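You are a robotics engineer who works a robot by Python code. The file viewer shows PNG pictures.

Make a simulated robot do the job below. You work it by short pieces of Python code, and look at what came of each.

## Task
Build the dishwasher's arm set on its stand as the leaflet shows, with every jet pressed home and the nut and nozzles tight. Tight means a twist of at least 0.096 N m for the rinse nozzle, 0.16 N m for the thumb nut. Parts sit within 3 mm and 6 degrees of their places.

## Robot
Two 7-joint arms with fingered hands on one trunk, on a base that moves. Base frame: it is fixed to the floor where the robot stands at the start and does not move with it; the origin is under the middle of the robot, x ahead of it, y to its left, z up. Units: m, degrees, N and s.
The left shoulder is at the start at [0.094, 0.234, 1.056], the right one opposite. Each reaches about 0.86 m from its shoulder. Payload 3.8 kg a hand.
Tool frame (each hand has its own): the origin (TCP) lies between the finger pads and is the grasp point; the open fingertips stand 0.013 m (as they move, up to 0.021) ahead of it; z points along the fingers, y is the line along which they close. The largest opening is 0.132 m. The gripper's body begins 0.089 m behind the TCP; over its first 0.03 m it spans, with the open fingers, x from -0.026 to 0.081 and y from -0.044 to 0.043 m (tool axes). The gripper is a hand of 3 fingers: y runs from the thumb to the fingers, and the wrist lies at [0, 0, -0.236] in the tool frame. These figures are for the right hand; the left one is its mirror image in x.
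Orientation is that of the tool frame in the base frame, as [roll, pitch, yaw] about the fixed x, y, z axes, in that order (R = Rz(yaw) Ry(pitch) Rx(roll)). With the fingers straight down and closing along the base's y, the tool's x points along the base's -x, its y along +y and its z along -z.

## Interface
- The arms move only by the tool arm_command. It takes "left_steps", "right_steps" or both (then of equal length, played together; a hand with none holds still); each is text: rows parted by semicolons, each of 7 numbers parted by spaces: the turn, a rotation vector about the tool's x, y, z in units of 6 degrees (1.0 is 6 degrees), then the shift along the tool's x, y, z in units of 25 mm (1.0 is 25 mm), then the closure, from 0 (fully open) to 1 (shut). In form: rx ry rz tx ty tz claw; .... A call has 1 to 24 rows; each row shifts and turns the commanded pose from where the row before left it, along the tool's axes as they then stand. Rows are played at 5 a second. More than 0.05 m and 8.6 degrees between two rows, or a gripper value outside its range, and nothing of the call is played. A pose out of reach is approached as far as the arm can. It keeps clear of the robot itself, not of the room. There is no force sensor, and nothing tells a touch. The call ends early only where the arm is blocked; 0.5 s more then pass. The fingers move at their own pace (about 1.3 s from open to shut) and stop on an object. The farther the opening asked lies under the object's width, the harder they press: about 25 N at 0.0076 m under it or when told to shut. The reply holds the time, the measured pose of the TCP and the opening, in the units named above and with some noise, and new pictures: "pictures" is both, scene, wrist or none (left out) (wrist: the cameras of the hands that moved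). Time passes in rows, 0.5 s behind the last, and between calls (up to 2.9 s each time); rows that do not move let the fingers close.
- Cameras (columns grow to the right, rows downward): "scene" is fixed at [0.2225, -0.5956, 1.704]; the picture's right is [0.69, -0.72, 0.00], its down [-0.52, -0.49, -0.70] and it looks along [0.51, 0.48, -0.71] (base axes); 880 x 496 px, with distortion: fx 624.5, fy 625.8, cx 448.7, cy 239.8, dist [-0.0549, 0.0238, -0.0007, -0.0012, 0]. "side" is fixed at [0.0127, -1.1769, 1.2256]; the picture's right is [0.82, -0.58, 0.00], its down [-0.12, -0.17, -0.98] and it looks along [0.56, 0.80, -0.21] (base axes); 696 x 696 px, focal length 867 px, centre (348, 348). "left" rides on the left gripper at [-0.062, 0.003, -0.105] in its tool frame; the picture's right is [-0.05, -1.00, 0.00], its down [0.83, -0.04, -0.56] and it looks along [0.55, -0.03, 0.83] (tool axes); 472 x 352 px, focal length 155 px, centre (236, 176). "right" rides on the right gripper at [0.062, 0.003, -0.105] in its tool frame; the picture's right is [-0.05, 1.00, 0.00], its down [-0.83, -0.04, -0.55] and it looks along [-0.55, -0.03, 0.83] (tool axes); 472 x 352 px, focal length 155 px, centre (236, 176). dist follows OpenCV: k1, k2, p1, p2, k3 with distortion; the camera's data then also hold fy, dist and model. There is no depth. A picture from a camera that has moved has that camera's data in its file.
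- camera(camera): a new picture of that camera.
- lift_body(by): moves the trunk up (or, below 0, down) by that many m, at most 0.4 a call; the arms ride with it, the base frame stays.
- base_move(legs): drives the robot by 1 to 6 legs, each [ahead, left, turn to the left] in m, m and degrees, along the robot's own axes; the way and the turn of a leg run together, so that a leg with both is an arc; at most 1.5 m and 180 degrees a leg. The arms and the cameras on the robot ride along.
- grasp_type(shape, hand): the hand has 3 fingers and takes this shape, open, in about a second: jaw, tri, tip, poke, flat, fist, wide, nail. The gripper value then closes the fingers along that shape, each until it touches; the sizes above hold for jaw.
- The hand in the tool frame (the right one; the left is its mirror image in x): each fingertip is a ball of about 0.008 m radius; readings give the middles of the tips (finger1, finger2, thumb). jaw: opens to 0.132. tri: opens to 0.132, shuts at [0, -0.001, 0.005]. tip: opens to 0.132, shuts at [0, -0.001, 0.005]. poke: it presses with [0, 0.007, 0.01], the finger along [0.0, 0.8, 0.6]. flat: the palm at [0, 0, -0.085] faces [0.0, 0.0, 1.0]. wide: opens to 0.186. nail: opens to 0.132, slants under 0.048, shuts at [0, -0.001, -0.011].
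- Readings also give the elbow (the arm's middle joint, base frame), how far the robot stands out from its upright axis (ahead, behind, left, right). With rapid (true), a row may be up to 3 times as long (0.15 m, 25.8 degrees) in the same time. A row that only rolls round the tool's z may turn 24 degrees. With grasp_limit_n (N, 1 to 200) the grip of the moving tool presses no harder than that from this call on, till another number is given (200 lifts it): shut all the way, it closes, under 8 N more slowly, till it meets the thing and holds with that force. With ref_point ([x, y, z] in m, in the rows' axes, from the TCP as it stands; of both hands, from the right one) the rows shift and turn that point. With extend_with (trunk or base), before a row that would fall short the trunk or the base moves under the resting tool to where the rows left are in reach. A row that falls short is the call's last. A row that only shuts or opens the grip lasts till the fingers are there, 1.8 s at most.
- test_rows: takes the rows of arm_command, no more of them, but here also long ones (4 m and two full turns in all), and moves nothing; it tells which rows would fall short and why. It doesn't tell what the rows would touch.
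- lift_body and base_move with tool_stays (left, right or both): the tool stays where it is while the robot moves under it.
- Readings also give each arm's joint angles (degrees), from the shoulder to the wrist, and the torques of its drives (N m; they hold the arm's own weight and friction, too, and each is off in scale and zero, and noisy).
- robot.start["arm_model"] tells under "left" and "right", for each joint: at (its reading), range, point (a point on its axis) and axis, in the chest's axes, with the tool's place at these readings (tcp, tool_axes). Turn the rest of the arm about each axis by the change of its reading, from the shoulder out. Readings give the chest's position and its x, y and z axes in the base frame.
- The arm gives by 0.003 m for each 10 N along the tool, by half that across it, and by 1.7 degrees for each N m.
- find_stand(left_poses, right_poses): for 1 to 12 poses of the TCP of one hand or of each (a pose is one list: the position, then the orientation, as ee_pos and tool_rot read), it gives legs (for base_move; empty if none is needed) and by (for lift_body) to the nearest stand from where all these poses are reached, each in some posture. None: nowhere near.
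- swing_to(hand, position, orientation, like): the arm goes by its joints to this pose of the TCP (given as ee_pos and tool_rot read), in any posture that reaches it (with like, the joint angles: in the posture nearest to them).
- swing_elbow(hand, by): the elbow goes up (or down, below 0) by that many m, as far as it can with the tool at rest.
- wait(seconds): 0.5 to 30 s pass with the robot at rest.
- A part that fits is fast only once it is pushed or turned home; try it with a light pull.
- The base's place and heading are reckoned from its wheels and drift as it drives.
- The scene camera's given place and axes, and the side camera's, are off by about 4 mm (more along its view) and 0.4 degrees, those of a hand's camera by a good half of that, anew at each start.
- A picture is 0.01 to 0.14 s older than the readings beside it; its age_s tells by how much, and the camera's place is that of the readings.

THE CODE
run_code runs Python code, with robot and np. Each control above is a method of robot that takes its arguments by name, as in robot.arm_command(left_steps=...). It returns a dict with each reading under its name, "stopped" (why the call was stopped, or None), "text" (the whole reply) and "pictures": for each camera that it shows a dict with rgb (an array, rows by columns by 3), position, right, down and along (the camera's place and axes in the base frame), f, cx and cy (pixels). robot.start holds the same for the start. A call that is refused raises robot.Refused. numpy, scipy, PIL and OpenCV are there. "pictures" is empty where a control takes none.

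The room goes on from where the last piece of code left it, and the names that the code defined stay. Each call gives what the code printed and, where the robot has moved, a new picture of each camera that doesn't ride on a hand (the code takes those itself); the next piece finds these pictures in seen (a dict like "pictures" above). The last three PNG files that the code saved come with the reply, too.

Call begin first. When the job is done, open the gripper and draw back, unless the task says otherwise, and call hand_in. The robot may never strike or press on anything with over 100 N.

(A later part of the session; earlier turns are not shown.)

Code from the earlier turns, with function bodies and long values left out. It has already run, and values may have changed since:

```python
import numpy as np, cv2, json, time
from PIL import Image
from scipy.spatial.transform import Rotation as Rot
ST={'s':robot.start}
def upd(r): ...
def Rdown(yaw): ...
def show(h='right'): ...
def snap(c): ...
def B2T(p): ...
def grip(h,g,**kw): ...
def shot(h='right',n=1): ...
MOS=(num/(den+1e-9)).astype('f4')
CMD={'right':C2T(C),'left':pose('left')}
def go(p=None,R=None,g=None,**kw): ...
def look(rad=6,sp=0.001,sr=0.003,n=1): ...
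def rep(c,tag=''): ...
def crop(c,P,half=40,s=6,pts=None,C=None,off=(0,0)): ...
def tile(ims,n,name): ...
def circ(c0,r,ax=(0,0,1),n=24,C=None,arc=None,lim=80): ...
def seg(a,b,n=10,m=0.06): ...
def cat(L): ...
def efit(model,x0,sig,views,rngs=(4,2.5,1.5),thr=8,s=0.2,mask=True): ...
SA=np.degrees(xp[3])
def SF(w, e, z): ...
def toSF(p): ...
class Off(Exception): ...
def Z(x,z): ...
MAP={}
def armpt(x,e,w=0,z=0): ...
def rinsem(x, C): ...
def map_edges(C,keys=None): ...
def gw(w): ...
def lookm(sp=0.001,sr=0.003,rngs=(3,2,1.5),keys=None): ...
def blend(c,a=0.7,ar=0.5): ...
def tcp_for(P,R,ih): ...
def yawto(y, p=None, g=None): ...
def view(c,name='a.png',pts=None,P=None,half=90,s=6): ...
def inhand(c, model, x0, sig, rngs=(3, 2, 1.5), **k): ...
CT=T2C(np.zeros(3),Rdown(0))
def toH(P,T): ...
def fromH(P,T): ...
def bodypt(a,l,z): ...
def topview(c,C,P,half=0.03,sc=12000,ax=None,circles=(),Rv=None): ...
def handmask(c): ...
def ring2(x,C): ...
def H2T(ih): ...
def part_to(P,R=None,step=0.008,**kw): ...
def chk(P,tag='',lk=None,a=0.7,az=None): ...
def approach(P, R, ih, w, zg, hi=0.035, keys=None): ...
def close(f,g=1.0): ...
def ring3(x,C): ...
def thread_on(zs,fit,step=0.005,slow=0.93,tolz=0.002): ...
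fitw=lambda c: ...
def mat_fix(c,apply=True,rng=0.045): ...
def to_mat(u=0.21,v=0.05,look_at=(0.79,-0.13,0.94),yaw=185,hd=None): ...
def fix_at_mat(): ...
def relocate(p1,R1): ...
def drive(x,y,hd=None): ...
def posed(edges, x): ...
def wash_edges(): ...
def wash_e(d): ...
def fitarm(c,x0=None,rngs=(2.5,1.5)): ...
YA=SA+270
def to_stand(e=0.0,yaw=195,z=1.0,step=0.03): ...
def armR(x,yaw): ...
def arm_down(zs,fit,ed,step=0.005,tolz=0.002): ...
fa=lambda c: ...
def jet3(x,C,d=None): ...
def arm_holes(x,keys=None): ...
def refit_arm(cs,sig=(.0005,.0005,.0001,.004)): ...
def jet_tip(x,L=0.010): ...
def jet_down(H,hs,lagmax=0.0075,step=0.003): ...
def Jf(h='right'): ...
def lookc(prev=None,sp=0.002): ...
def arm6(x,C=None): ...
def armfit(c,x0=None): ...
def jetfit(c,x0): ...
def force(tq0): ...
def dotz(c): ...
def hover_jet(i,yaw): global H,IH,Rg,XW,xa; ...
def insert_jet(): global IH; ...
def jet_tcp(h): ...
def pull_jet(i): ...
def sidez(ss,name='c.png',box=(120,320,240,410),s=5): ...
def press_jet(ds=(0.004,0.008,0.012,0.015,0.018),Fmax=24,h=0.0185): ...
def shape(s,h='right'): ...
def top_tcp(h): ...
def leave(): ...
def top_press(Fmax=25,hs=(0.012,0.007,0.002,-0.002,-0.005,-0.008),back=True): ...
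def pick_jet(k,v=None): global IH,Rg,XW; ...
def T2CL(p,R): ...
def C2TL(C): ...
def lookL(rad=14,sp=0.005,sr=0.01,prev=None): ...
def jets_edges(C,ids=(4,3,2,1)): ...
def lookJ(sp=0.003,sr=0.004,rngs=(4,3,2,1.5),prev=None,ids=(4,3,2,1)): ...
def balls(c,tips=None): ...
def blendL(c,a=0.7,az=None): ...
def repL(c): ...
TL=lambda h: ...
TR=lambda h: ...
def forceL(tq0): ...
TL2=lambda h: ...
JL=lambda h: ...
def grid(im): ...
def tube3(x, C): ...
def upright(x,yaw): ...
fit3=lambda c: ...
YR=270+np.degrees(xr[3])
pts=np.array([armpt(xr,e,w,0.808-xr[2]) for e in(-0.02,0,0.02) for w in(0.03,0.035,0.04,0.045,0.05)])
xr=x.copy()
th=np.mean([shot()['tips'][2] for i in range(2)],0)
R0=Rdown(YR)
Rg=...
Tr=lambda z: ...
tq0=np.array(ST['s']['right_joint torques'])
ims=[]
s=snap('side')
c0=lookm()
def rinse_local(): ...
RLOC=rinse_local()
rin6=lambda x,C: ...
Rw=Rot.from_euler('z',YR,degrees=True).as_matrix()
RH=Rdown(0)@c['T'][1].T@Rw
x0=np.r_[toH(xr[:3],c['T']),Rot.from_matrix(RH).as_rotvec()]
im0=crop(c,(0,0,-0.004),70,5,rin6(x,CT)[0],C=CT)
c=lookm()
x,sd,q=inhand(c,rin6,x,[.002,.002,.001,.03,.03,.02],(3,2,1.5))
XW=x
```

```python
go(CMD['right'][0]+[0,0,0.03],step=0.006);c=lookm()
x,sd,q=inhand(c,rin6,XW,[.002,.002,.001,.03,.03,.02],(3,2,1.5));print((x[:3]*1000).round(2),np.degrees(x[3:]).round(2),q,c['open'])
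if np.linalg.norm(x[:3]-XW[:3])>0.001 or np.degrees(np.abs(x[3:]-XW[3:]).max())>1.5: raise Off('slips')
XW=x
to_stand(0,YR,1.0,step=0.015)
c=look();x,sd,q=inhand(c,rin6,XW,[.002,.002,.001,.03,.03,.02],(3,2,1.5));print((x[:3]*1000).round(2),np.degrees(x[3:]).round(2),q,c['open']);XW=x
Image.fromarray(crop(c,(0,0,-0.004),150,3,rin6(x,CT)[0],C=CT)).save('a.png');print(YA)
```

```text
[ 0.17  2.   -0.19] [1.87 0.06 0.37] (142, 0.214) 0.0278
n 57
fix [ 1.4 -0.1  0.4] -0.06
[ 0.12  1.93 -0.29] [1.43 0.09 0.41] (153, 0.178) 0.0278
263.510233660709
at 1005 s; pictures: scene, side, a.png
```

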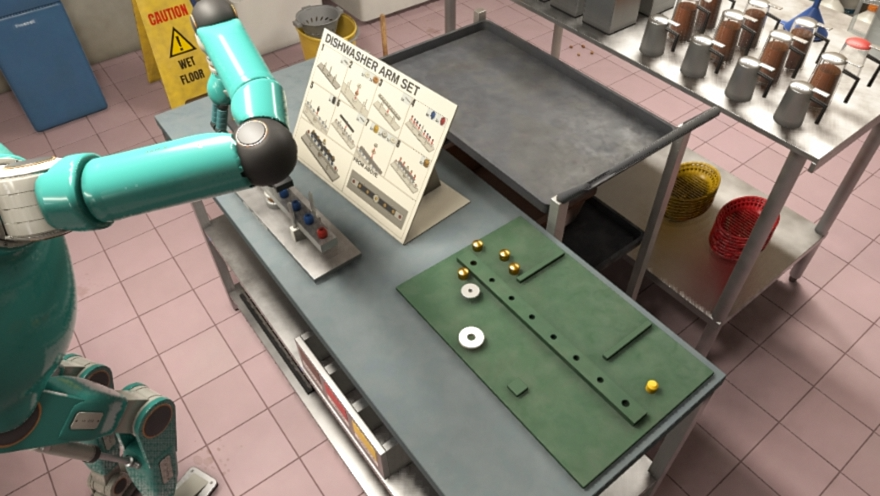

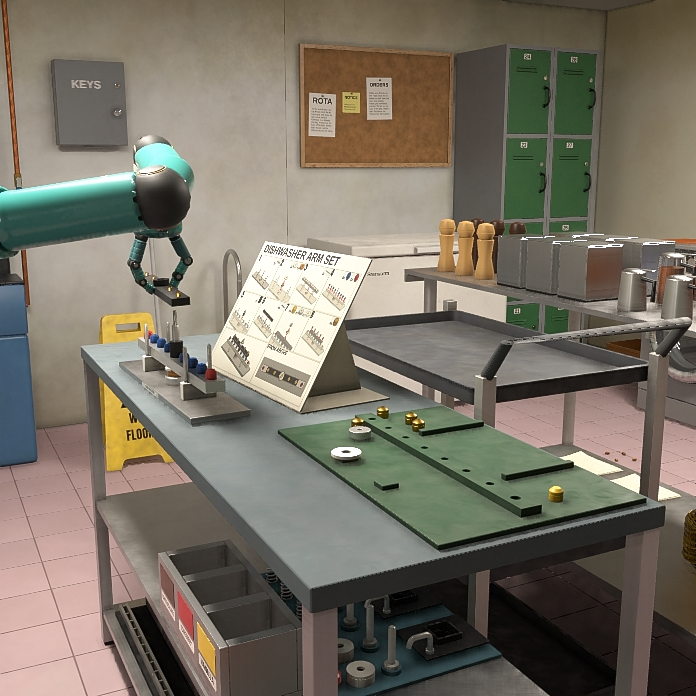

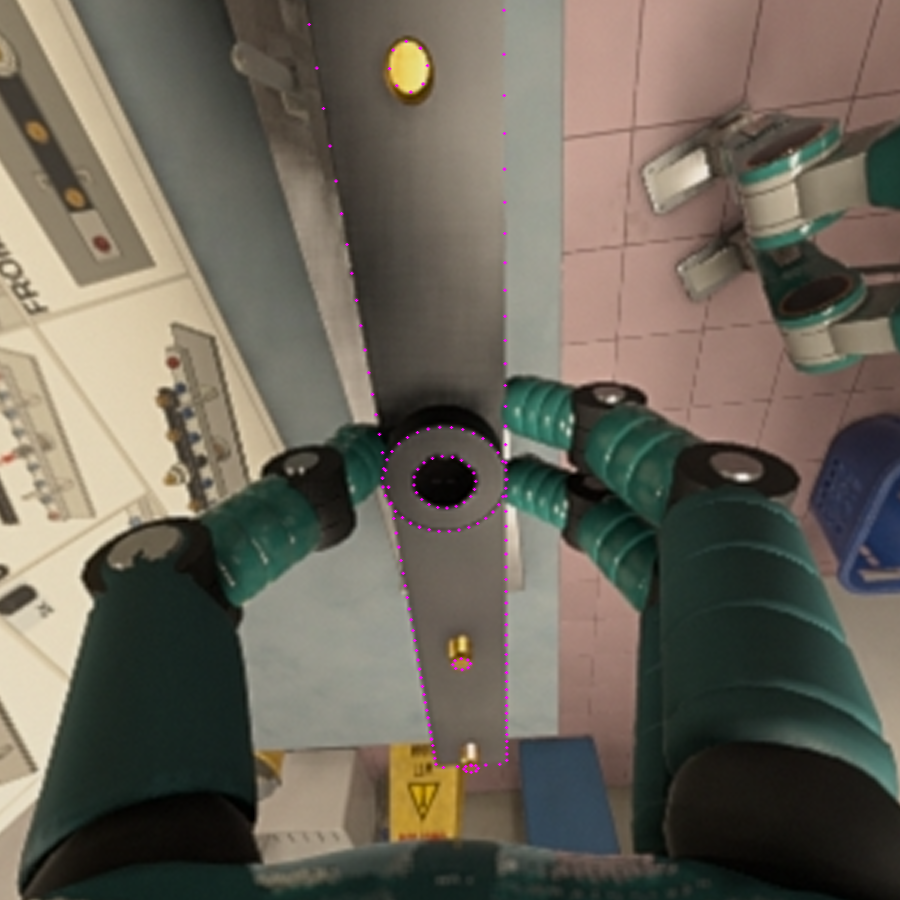

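```python
IH=XW[:3].copy();Rg=armR(XW,YA)
fit6=lambda c:inhand(c,rin6,XW,[.002,.002,.001,.03,.03,.02],(2,1.5))[0]
c=arm_down([0.995,0.98,0.968,0.955,0.943,0.935],fit6,None)
```

```text
0.995 part err [-0.05  0.21  0.17] tilt [-1.33  0.06] n 52 open 0.0278 tq [13.27, 4.42, 5.02, -1.51, 0.17, 0.17, -0.16]
   ih [ 0.2   2.06 -0.16] [2.09 0.06 0.48] arm rot err [-0.12 -0.75  0.16]
0.98 part err [0.1  0.12 0.11] tilt [-1.26  0.02] n 48 open 0.0277 tq [12.31, 4.73, 5.11, -1.49, -0.1, 0.02, -0.17]
   ih [ 0.11  2.01 -0.35] [1.69 0.26 0.43] arm rot err [ 0.08 -0.45  0.07]
0.968 part err [0.5  0.2  0.09] tilt [-1.23  0.05] n 43 open 0.0277 tq [12.49, 4.6, 5.19, -1.04, 0.0, 0.08, -0.13]
   ih [ 0.11  2.02 -0.35] [1.78 0.23 0.43] arm rot err [ 0.07 -0.57  0.07]
0.955 part err [ 0.09  0.65 -0.54] tilt [-1.57  0.38] n 36 open 0.0277 tq [12.54, 4.74, 5.2, -0.96, -0.02, 0.08, -0.08]
   ih [ 0.11  2.02 -0.33] [1.64 0.34 0.43] arm rot err [ 0.53 -0.1   0.  ]
0.943 part err [-0.45  0.05 -0.04] tilt [-1.58  0.33] n 33 open 0.0277 tq [12.63, 4.92, 5.27, -0.65, -0.04, 0.03, -0.12]
   ih [ 0.1   2.03 -0.34] [1.74 0.16 0.42] arm rot err [ 0.29 -0.16 -0.03]
0.935 part err [-0.03 -0.43 -0.64] tilt [-1.36  0.13] n 29 open 0.0277 tq [13.15, 4.98, 5.13, -0.7, -0.11, 0.17, -0.08]
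   ih [ 0.09  2.02 -0.35] [1.71 0.13 0.41] arm rot err [ 0.06 -0.35  0.05]
at 1010 s; pictures: scene, side, a.png
```

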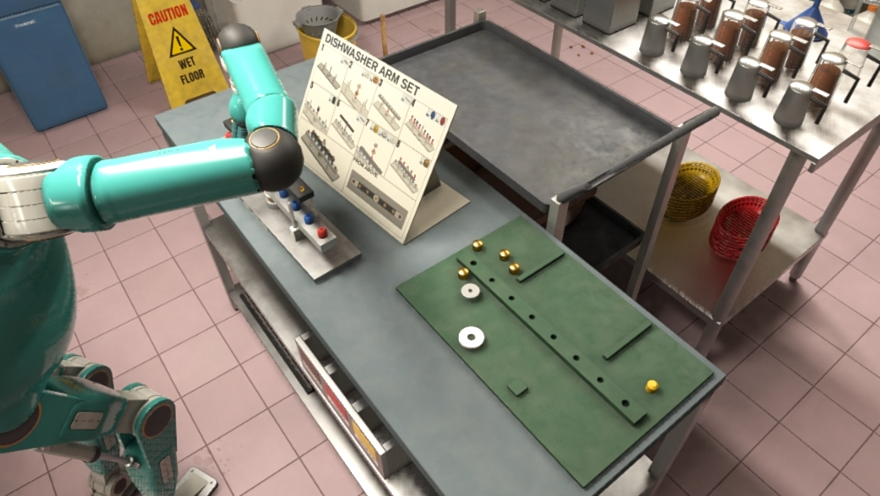

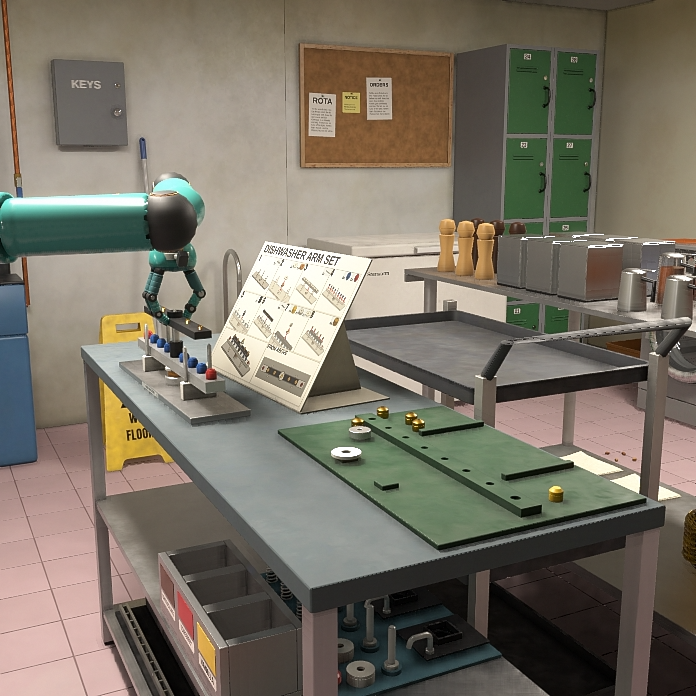

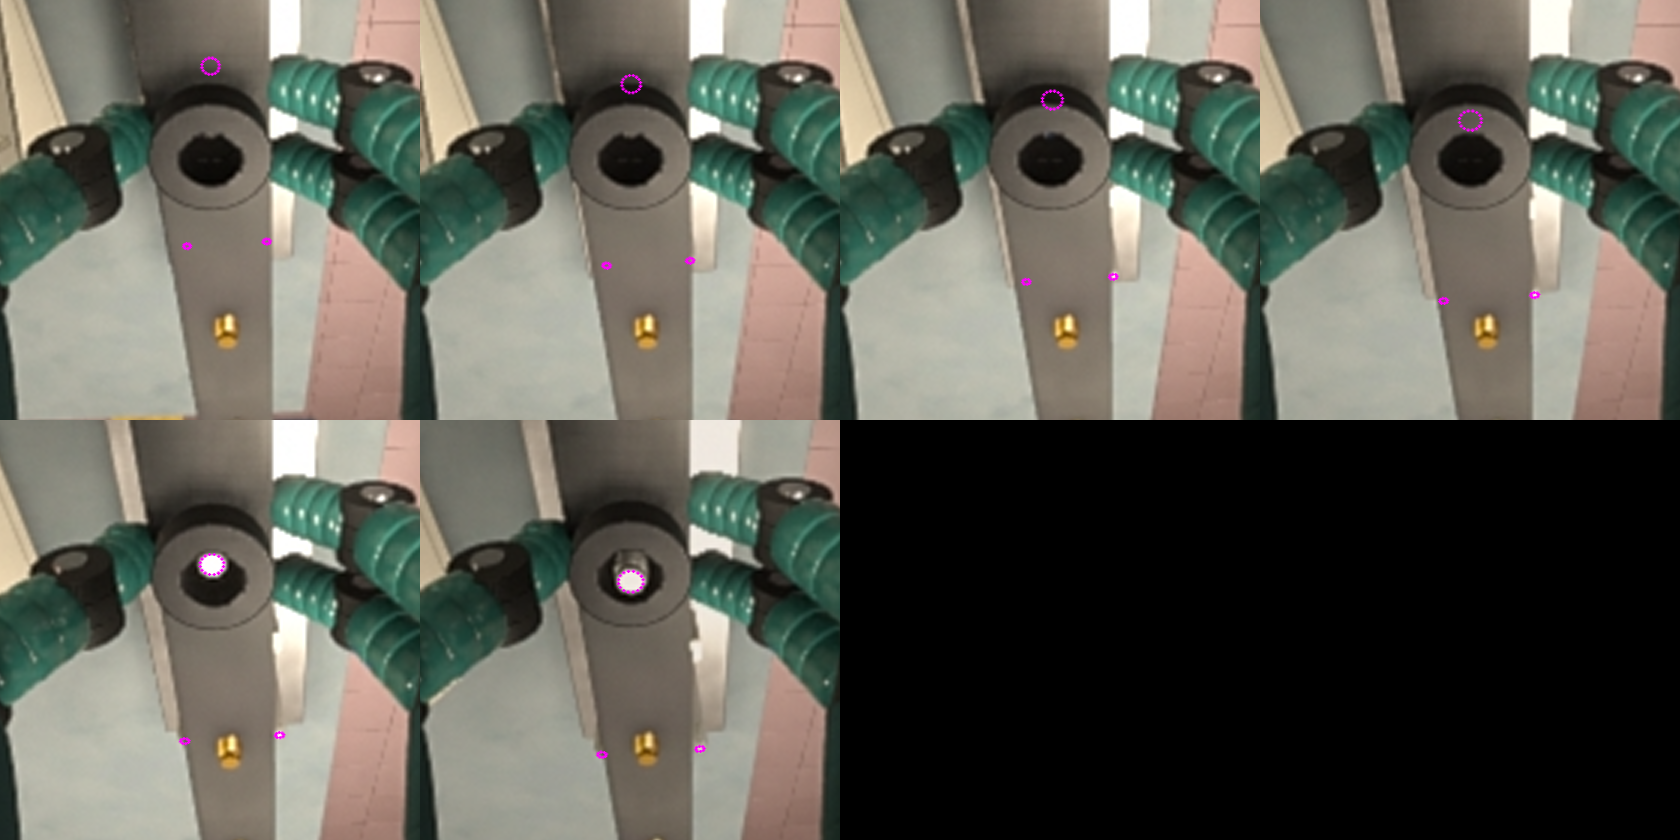

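```python
c=arm_down([0.929,0.921,0.914,0.907,0.9025],fit6,None,step=0.003)
```

```text
0.929 part err [-0.67  0.01 -0.03] tilt [-1.29  0.06] n 28 open 0.0277 tq [12.32, 4.92, 5.21, -0.59, -0.08, 0.02, -0.12]
   ih [ 0.1   2.03 -0.36] [1.64 0.15 0.4 ] arm rot err [ 0.02 -0.36  0.07]
0.921 part err [-0.14 -0.12 -0.06] tilt [-1.35  0.12] n 25 open 0.0277 tq [12.28, 5.01, 5.18, -0.98, -0.05, 0.04, -0.15]
   ih [ 0.1   2.05 -0.35] [1.77 0.14 0.4 ] arm rot err [ 0.06 -0.42  0.12]
0.914 part err [-0.01 -0.25 -0.16] tilt [-1.42  0.13] n 21 open 0.0277 tq [12.57, 5.19, 5.27, -0.49, -0.05, 0.04, -0.12]
   ih [ 0.1   2.07 -0.43] [1.85 0.15 0.4 ] arm rot err [ 0.06 -0.44  0.11]
0.907 part err [ 0.22 -0.26  0.4 ] tilt [-1.32  0.12] n 21 open 0.0277 tq [12.34, 5.2, 5.21, -0.57, -0.02, 0.04, -0.14]
   ih [ 0.06  2.02 -0.28] [1.65 0.06 0.4 ] arm rot err [-0.01 -0.33  0.13]
0.9025 part err [-0.37 -1.24 -0.29] tilt [-1.66 -0.14] n 20 open 0.0277 tq [12.31, 5.11, 5.14, -0.79, -0.1, 0.04, -0.18]
   ih [ 0.09  2.04 -0.42] [1.76 0.14 0.41] arm rot err [-0.21 -0.1  -0.31]
at 1015 s; pictures: scene, side, a.png
```

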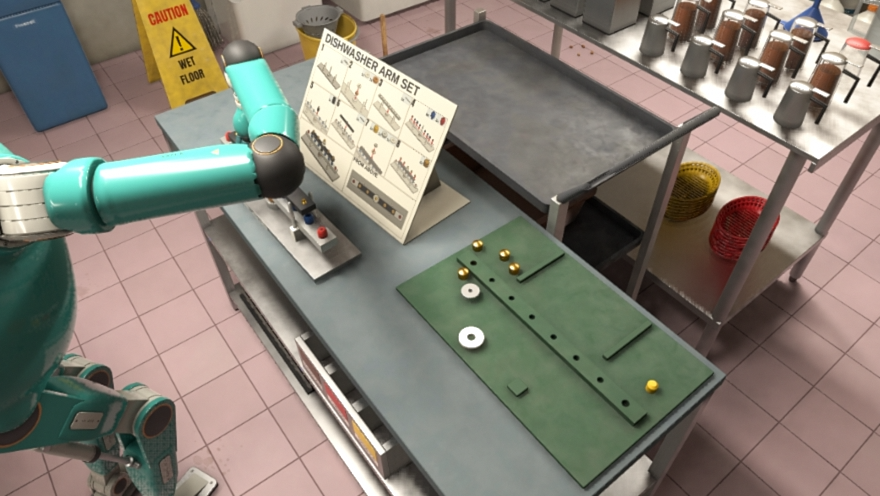

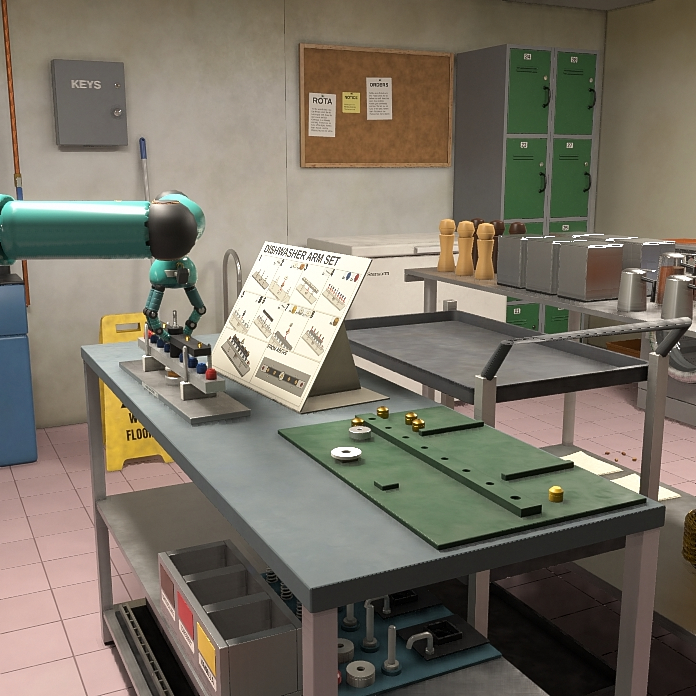

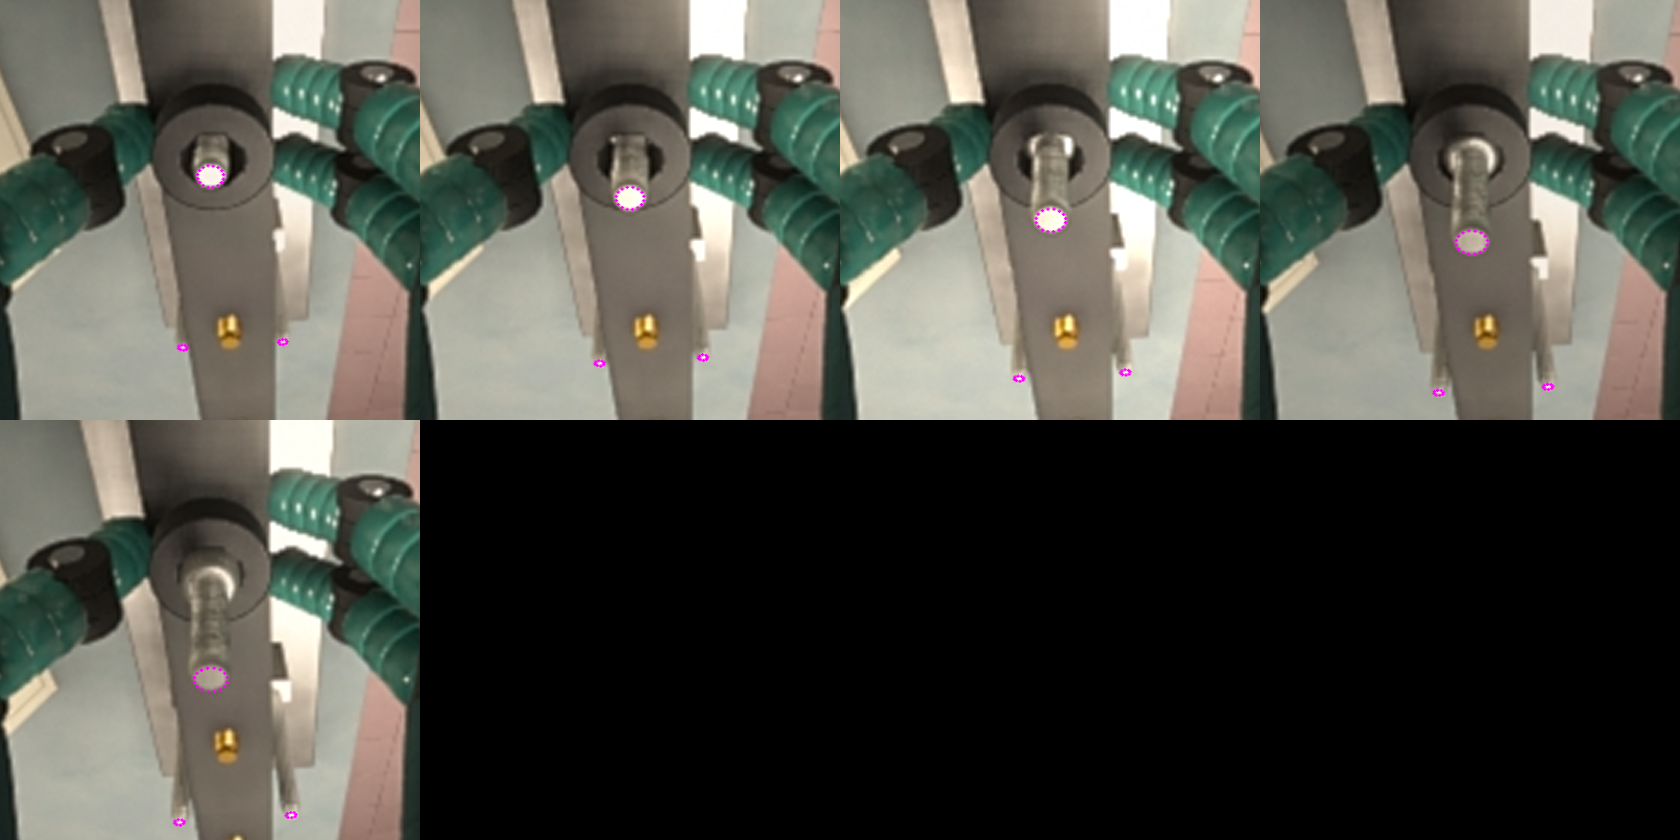

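```python
tq0=np.array(ST['s']['right_joint torques'])
part_to(SF(0,0,0.9002),step=0.0015);c=look();print(((fromH(IH,c['T'])-SF(0,0,0.9002))*1000).round(2),force(tq0))
grip('right',gw(0.046));go(Z(CMD['right'][0],0.935),step=0.006);c1=look();go(Z(CMD['right'][0],0.975),step=0.015);c2=look()
x0=np.r_[SF(0,0,0.9002),0,0,0]
RY=Rot.from_euler('z',YA,degrees=True).as_matrix()
def rinw(x,C):
    R=RY@Rot.from_rotvec(x[3:6]).as_matrix();return RLOC[0]@R.T+x[:3],RLOC[1]@R.T
XR,sd,q=efit(rinw,x0,[.001,.001,.003,.02,.02,.02],[c1,c2],(3,2,1.5));print((toSF(XR[:3])*1000).round(2),np.degrees(XR[3:]).round(2),q)
s=snap('side')
tile([crop(c2,SF(0,0,0.9),90,4,rinw(XR,0)[0]),cv2.resize(s['rgb'][300:420,115:235],None,fx=6,fy=6,interpolation=cv2.INTER_CUBIC)],2,'a.png')
```

```text
[ 0.47 -0.51  0.24] -0.8932415537256942
[  0.62   0.1  900.62] [ 0.98 -0.16 -0.41] (341, 0.277)
at 1019 s; pictures: scene, side, a.png
```

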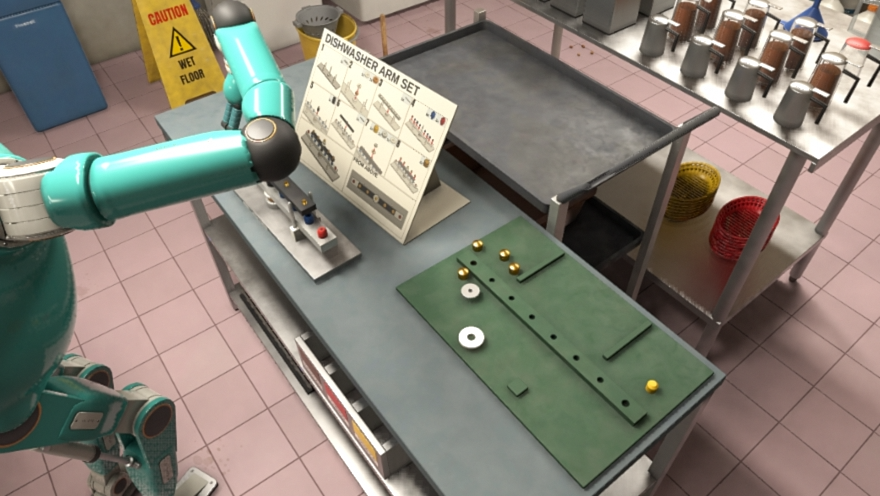

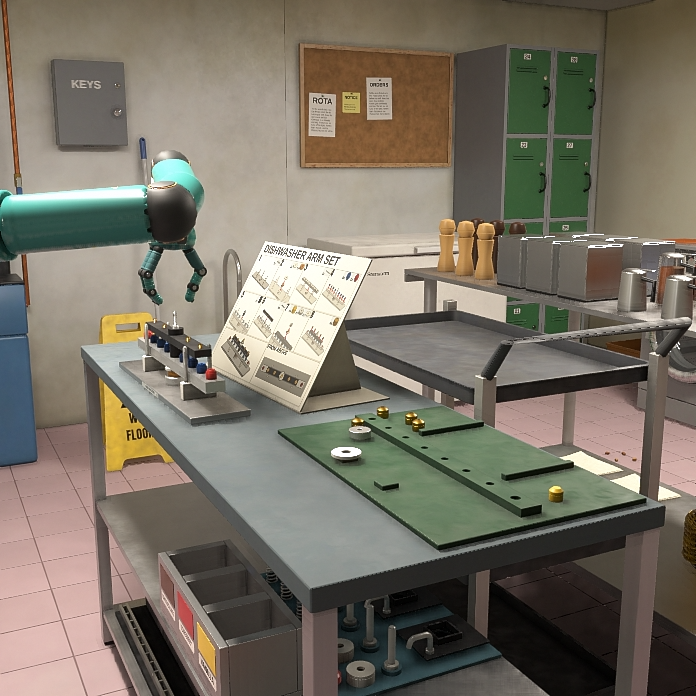

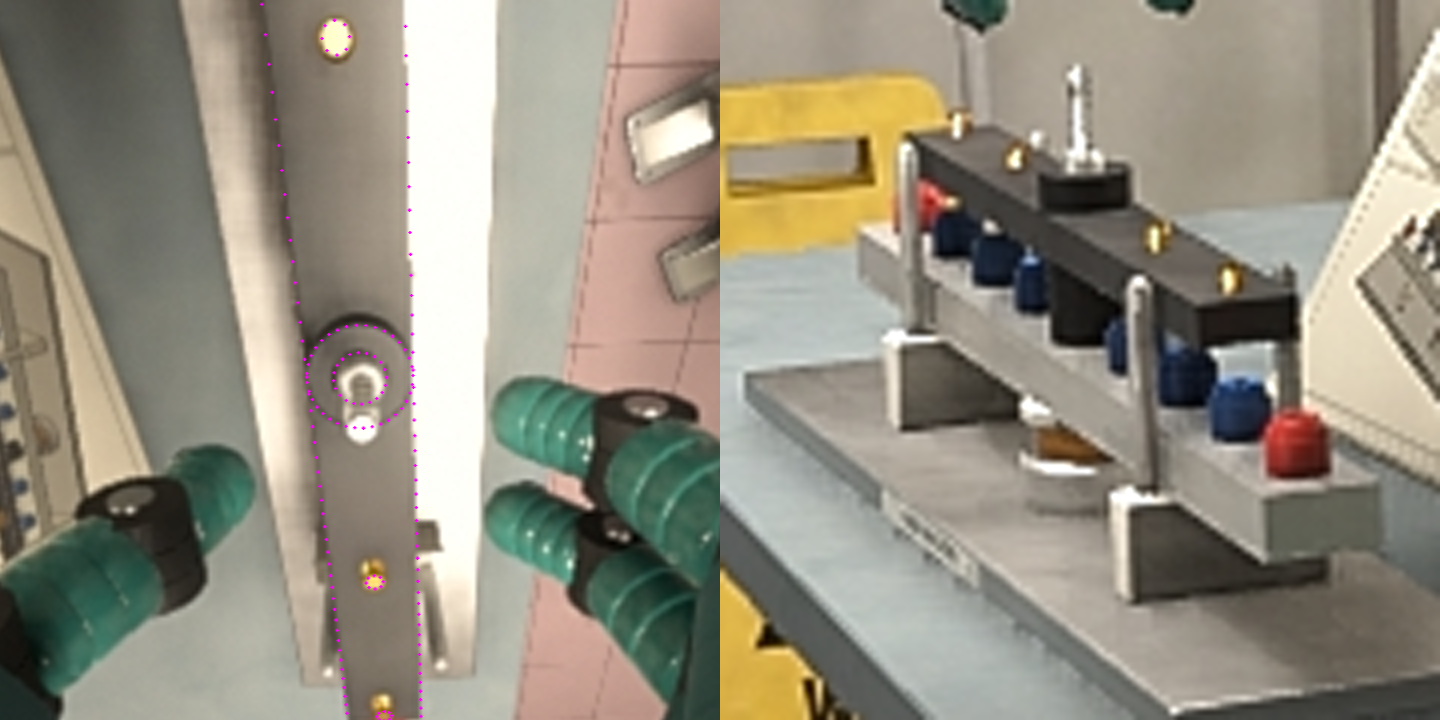

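```python
b=MAP['wash1'][1].copy();to_mat(0.21,0.05)
Rg=Rdown(185);c,Tg=approach(b[:3],Rg,(0,0.002,0),0.066,b[2]-0.0028+0.0045)
x,sd,q=efit(ring2,b,[.002,.002,.0003,.0003,.0003],[c],(3,2,1.5));print(((x-b)*1000).round(2),q)
go(Tg,step=0.004);c=lookm();rep(c)
if np.linalg.norm(c['T'][0]-Tg)>0.002: raise Off('off')
del MAP['wash1'];close(8);c=lookm();h0=toH(b[:3],c['T'])
x,sd,q=inhand(c,ring3,np.r_[h0,b[3],b[4],0,0],[.003,.003,.0003,.0003,.0003,.03,.03]);print((h0*1000).round(2),'ih',(x*1000).round(2),q)
im0=crop(c,(0,0,-0.004),45,7,ring3(x,CT)[0],C=CT)
go(CMD['right'][0]+[0,0,0.012],step=0.003);go(CMD['right'][0]+[0,0,0.03],step=0.01);c=lookm()
x,sd,q=inhand(c,ring3,x,[.003,.003,.0003,.0003,.0003,.03,.03]);print('ih',(x*1000).round(2),q,c['open']);XW=x
tile([im0,crop(c,(0,0,-0.004),45,7,ring3(x,CT)[0],C=CT)],2,'a.png')
```

```text
matfix -1.5 4.5 score 312 next 172
(203, 0.094)
fix [ 1.   1.7 -1.6] -0.19
 [ 711.28 -191.91  846.66] [  -0.51    0.02 -175.17] n (227, 0.29) cam-cmd [ 0.87 -0.14  0.25] [ 0.02  0.51 -0.17]
 [ 710.35 -190.99  828.18] [  -0.4     0.04 -175.2 ] n (223, 0.292) cam-cmd [-0.06  0.78  0.77] [ 0.04  0.4  -0.2 ]
[ 0.55  0.13 -0.01 -0.16  0.23] (96, 0.088)
 [ 711.03 -192.39  811.76] [  -0.34    0.11 -175.15] n (198, 0.279) cam-cmd [ 0.62 -0.62  0.35] [ 0.09  0.22 -0.09]
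closed 0.0357 [[0.0118, 0.0258, 0.0047], [-0.012, 0.0249, 0.0049], [0.0001, -0.0258, 0.004]]
[ 0.43 -2.41 -2.4 ] ih [ 0.23 -1.14 -2.39 22.27  7.32  5.06 -9.63] (72, 0.069)
ih [ 0.35 -1.24 -2.39 22.25  7.38  9.98 -7.73] (72, 0.113) 0.0357
at 1037 s; pictures: scene, side, a.png
```

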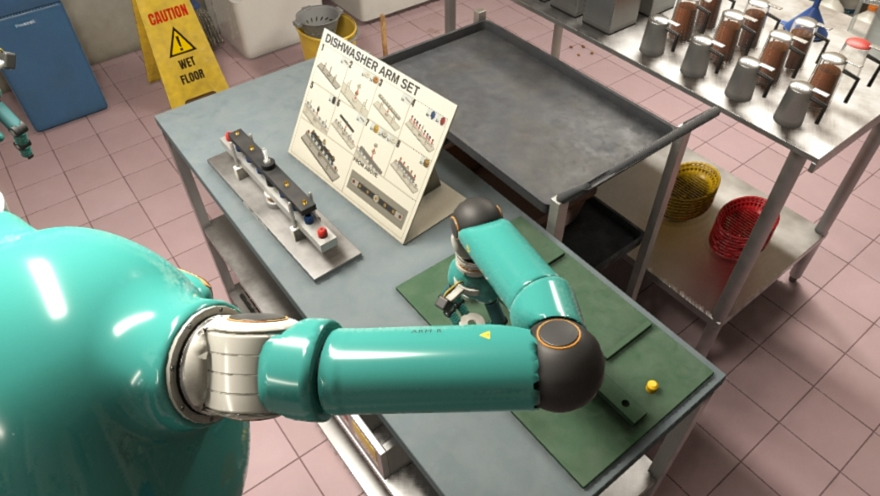

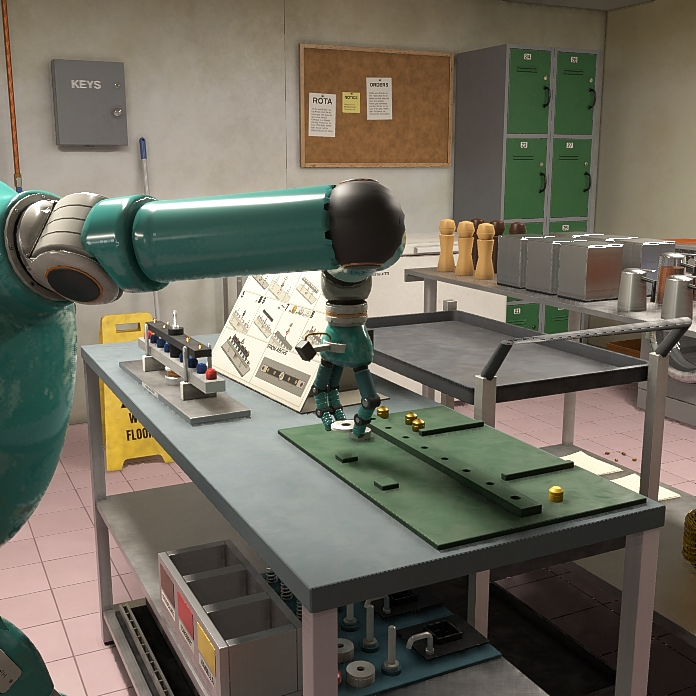

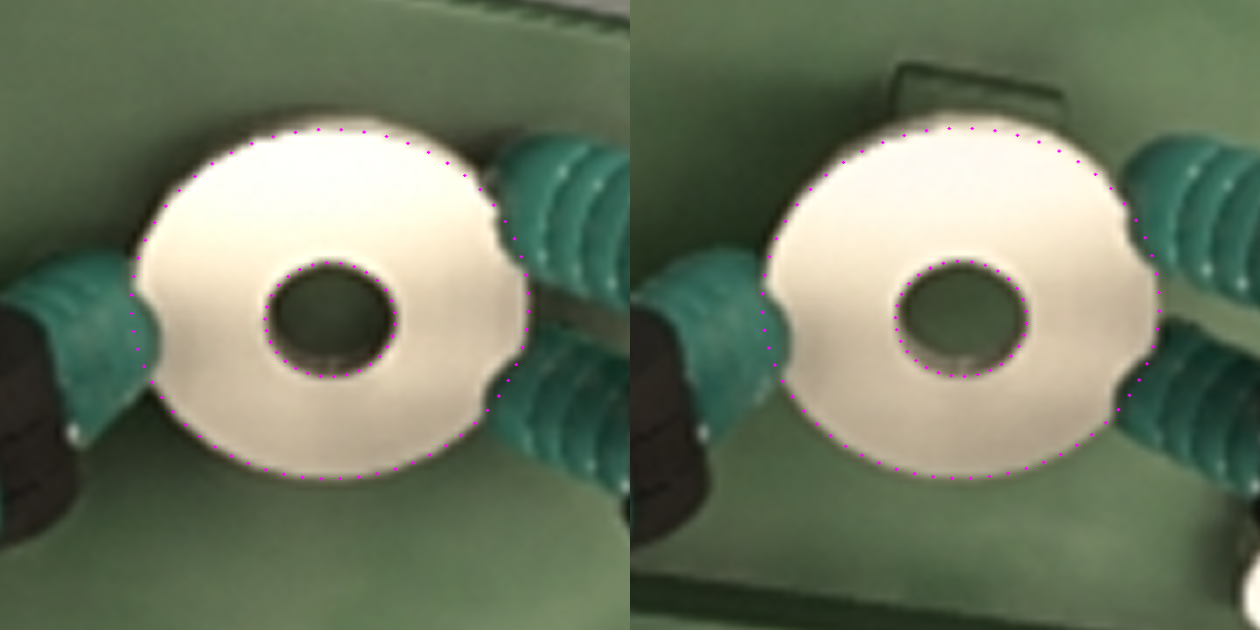

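```python
to_stand(0,195);yawto(SA+255,SF(0,0,0.99));Rg=Rdown(SA+255)
c=look();x=fitw(c);print((x*1000).round(2));XW=x;IH=XW[:3].copy()
c=thread_on([0.975,0.958,0.945,0.933,0.9245,0.9205,0.9185],fitw,step=0.004)
```

```text
n 71
fix [-5.7 -1.6  0.5] 0.24
[ 0.21 -1.18 -2.42 22.12  7.32  9.02 -1.19]
0.975 part err [-0.73  0.44  1.01] tilt [0.28 0.25] n 47 open 0.0357 tq [12.76, 4.33, 4.72, -1.46, -0.17, 0.03, -0.17]
   ih [ 0.22 -1.19 -2.43 22.08  7.27 13.37 -4.66]
0.958 part err [ 0.34  0.36 -0.07] tilt [0.26 0.28] n 39 open 0.0357 tq [11.72, 5.3, 4.88, -0.69, -0.14, 0.01, -0.19]
   ih [ 0.23 -1.18 -2.43 22.05  7.32 15.45 -1.88]
0.945 part err [ 0.19 -0.42  0.49] tilt [0.34 0.26] n 39 open 0.0357 tq [12.02, 4.94, 4.93, -0.61, -0.05, 0.01, -0.13]
   ih [ 0.24 -1.23 -2.44 22.05  7.28 17.07 -5.36]
0.933 part err [ 0.4   0.1  -0.01] tilt [0.31 0.29] n 36 open 0.0357 tq [12.02, 5.58, 5.02, -0.58, 0.05, 0.1, -0.12]
   ih [ 0.22 -1.22 -2.43 22.06  7.28 16.64 -3.92]
0.9245 part err [ 0.34 -0.38 -0.04] tilt [0.3  0.26] n 34 open 0.0357 tq [12.0, 5.0, 4.93, -0.35, -0.05, 0.03, -0.14]
   ih [ 0.24 -1.23 -2.43 22.07  7.36 17.7  -3.33]
0.9205 part err [ 0.28 -0.21 -0.05] tilt [0.31 0.31] n 30 open 0.0357 tq [11.75, 5.1, 4.93, -0.33, -0.06, 0.05, -0.12]
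   ih [ 0.28 -1.24 -2.44 22.    7.39 33.25 -6.38]
0.9185 part err [ 0.3  -0.2  -0.18] tilt [0.31 0.31] n 30 open 0.0357 tq [11.91, 5.07, 4.91, -0.33, -0.07, 0.05, -0.11]
   ih [ 0.24 -1.23 -2.42 22.1   7.48 10.24  1.23]
at 1053 s; pictures: scene, side, a.png
```

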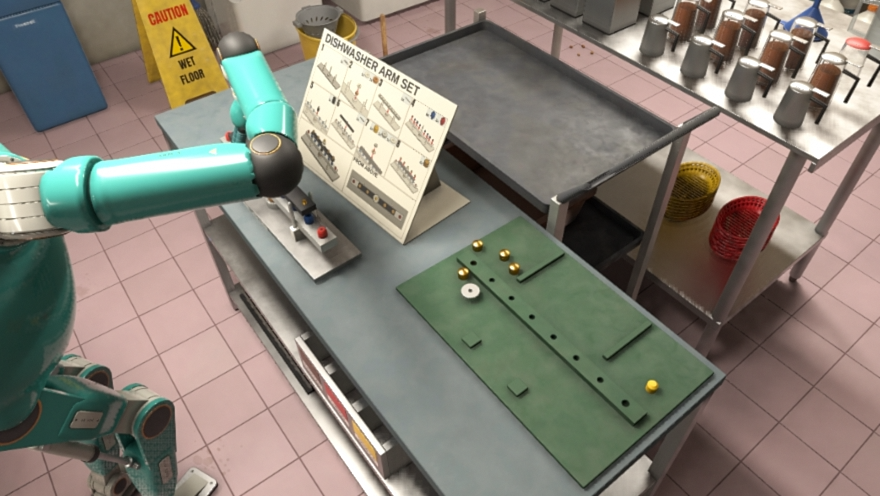

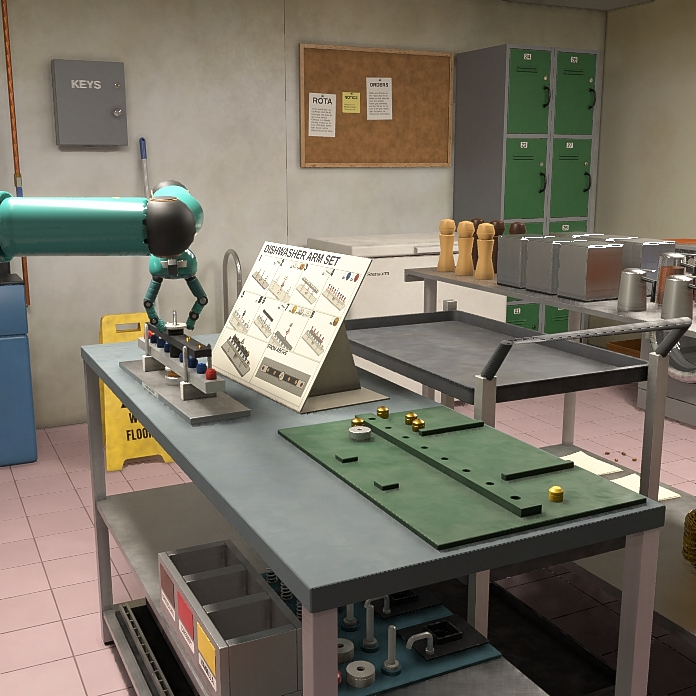

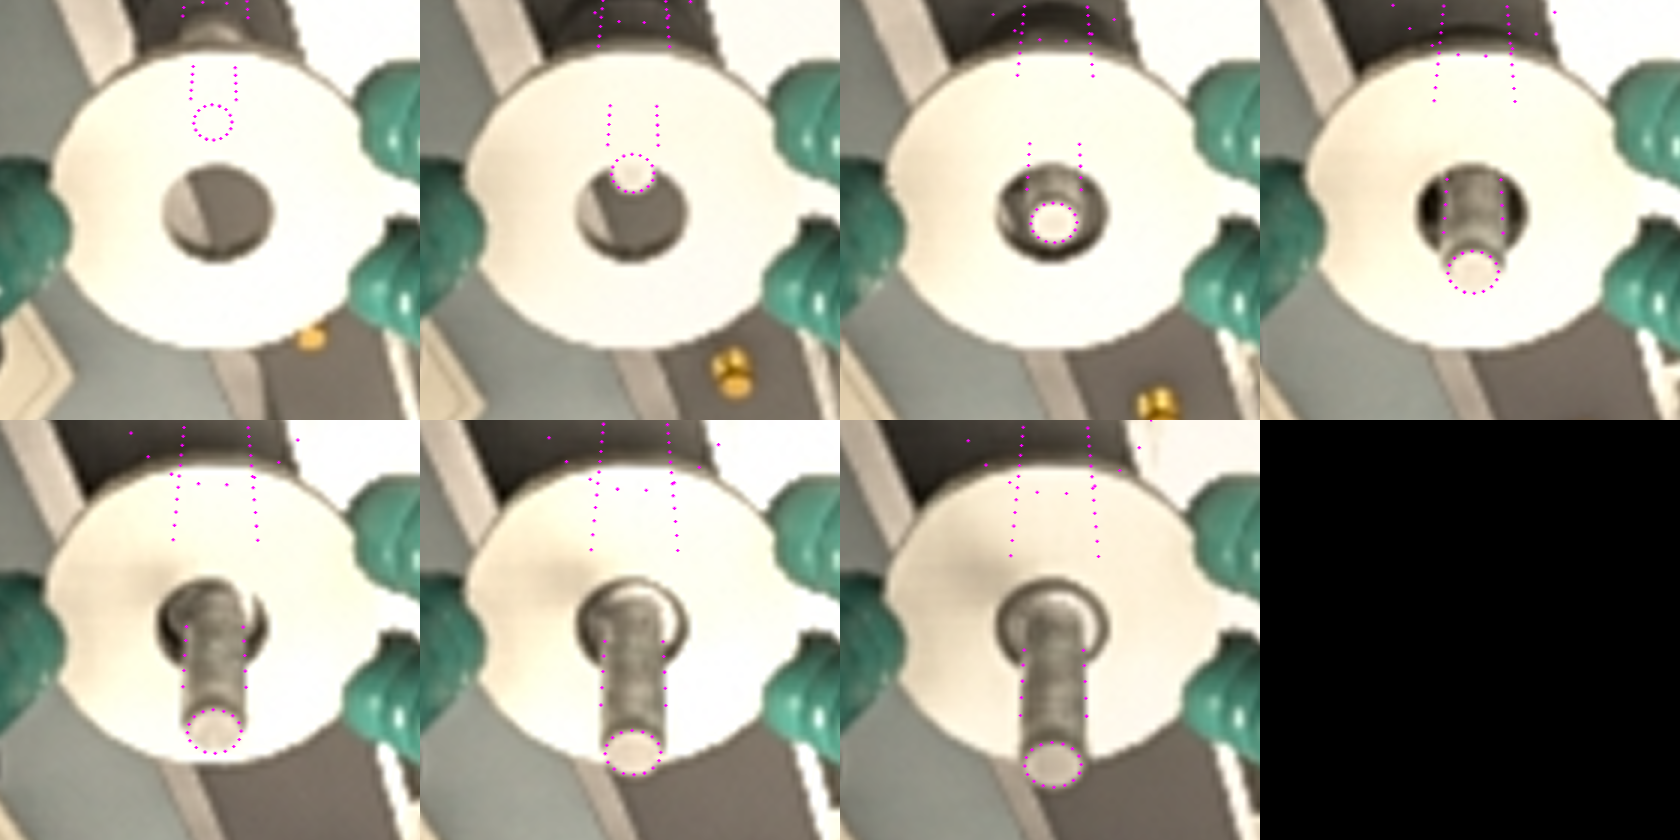

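```python
part_to(SF(0,0,0.9177),step=0.001);grip('right',gw(0.062));c0=look();go(Z(CMD['right'][0],0.945),step=0.006);c1=look();go(Z(CMD['right'][0],0.98),step=0.015);c2=look()
x,sd,q=efit(ring3,np.r_[SF(0,0,0.9176),0.0222,0.0073,0,0],[.001,.001,.003,.0001,.0002,.02,.02],[c0,c1,c2],(2,1.5));print((toSF(x[:3])*1000).round(2),x[3:],q);WZ=x[2]
s=snap('side')
tile([crop(c1,SF(0,0,0.92),45,8,ring3(x,0)[0]),cv2.resize(s['rgb'][300:360,145:205],None,fx=12,fy=12,interpolation=cv2.INTER_CUBIC)],2,'a.png')
Image.fromarray(np.clip(MOS*0+MOS,0,255).astype('u1')) if 0 else None
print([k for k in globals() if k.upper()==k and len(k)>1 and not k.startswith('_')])
```

```text
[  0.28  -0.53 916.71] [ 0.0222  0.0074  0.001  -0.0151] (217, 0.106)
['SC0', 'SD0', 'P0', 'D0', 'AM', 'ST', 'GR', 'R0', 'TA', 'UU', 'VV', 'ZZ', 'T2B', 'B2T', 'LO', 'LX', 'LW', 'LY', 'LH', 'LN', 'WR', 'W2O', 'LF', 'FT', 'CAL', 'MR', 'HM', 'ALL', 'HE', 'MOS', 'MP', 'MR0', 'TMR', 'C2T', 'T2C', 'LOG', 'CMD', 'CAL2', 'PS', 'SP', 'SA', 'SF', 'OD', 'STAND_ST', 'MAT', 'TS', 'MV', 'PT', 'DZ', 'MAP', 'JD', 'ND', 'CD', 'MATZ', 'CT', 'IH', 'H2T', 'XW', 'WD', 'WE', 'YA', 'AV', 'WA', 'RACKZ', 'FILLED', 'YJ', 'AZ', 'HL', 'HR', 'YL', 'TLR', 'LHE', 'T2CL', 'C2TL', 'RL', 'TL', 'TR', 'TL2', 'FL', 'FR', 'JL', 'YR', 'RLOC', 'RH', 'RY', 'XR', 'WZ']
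at 1057 s; pictures: scene, side, a.png
```

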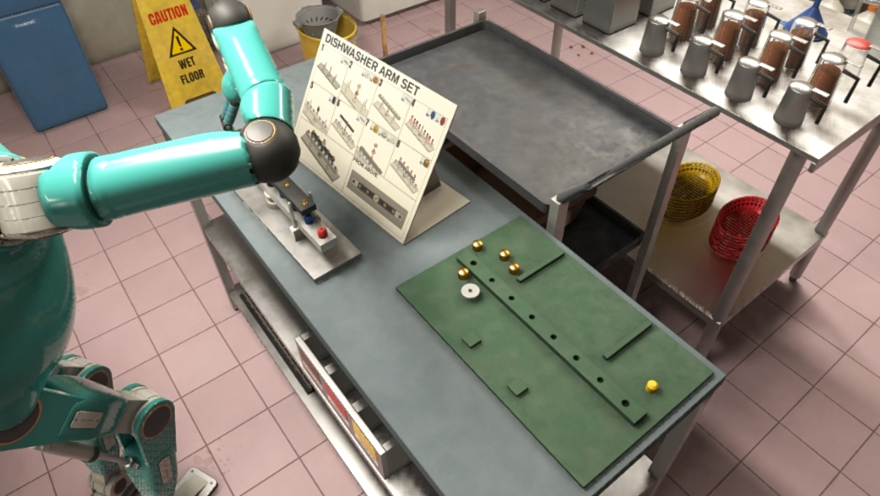

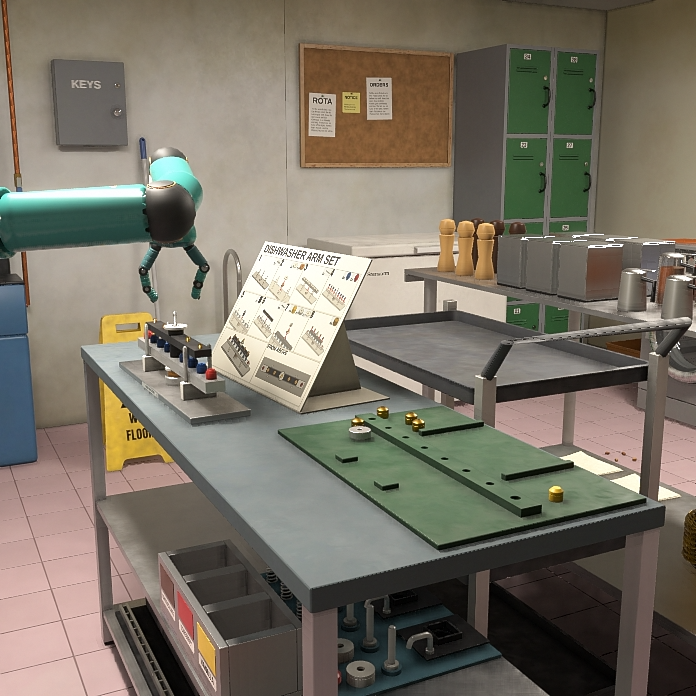

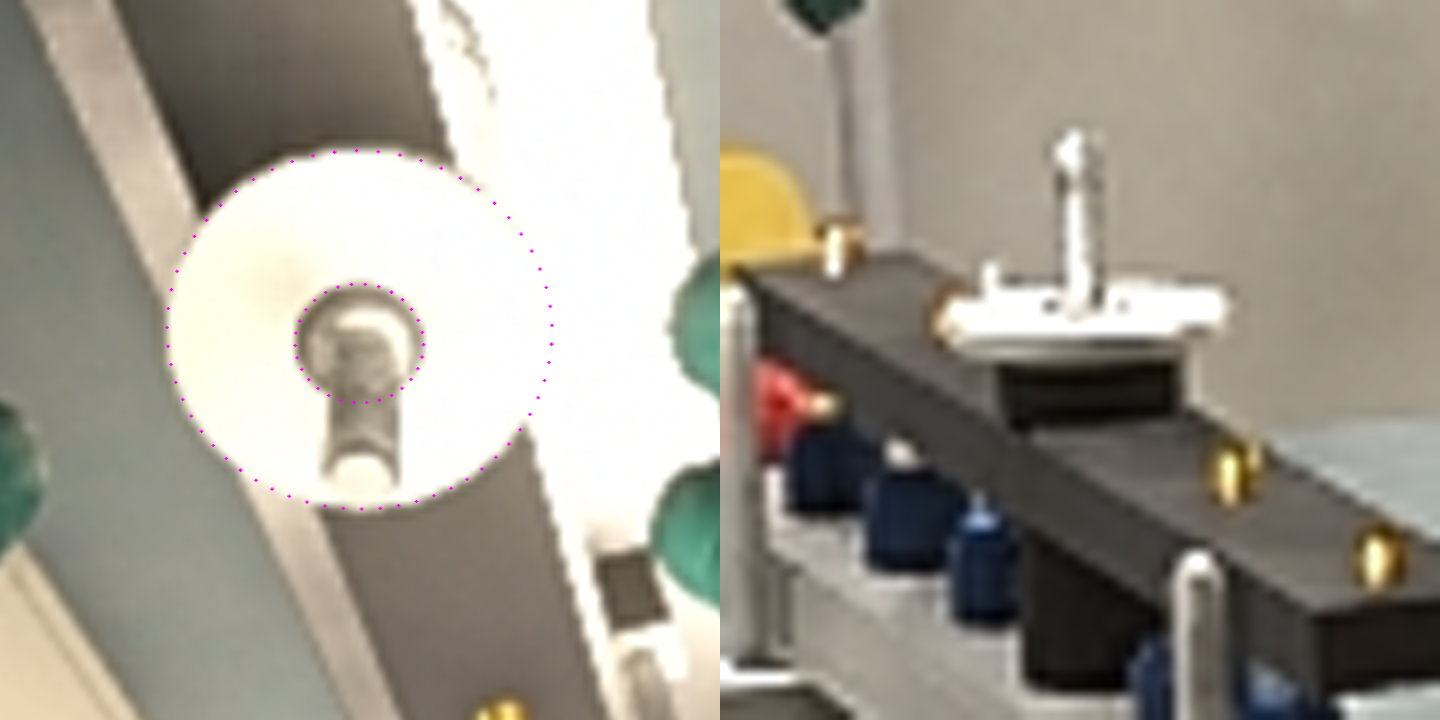

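```python
b=MAP['nut'][1].copy();to_mat(0.21,0.05)
Rg=Rdown(207);c,Tg=approach(b[:3],Rg,(0,0.001,0),0.050,0.8108)
x,sd,q=efit(ring2,b,[.002,.002,.0003,.0003,.0003],[c],(3,2,1.5));print(((x-b)*1000).round(2),q)
im0=crop(c,b[:3],50,8,ring2(x,0)[0][::3])
Tg[:2]+=(x-b)[:2];tq0=np.array(ST['s']['right_joint torques'])
go(Tg,step=0.004);c=lookm();rep(c,'F %.1f'%force(tq0))
tile([im0,crop(c,b[:3],50,8)],2,'a.png');s=snap('side');Image.fromarray(cv2.resize(s['rgb'][380:460,320:440],None,fx=8,fy=8,interpolation=cv2.INTER_CUBIC)).save('b.png')
```

```text
matfix 6.0 4.5 score 265 next 166
(178, 0.157)
fix [-0.   1.2 -1.4] 0.28
 [ 786.55 -120.15  846.34] [  -0.44    0.55 -153.19] n (172, 0.3) cam-cmd [ 0.62 -0.13  0.54] [ 0.55  0.44 -0.19]
 [ 786.05 -119.54  827.36] [  -0.      0.16 -153.21] n (169, 0.296) cam-cmd [0.11 0.48 0.56] [ 0.16  0.   -0.21]
[-0.01 -0.01 -0.01 -0.1   0.22] (96, 0.139)
F 1.9 [ 785.75 -119.71  811.18] [   0.02    0.11 -153.13] n (171, 0.295) cam-cmd [-0.17  0.32  0.38] [ 0.06 -0.02 -0.07]
at 1070 s; pictures: scene, side, a.png, b.png
```

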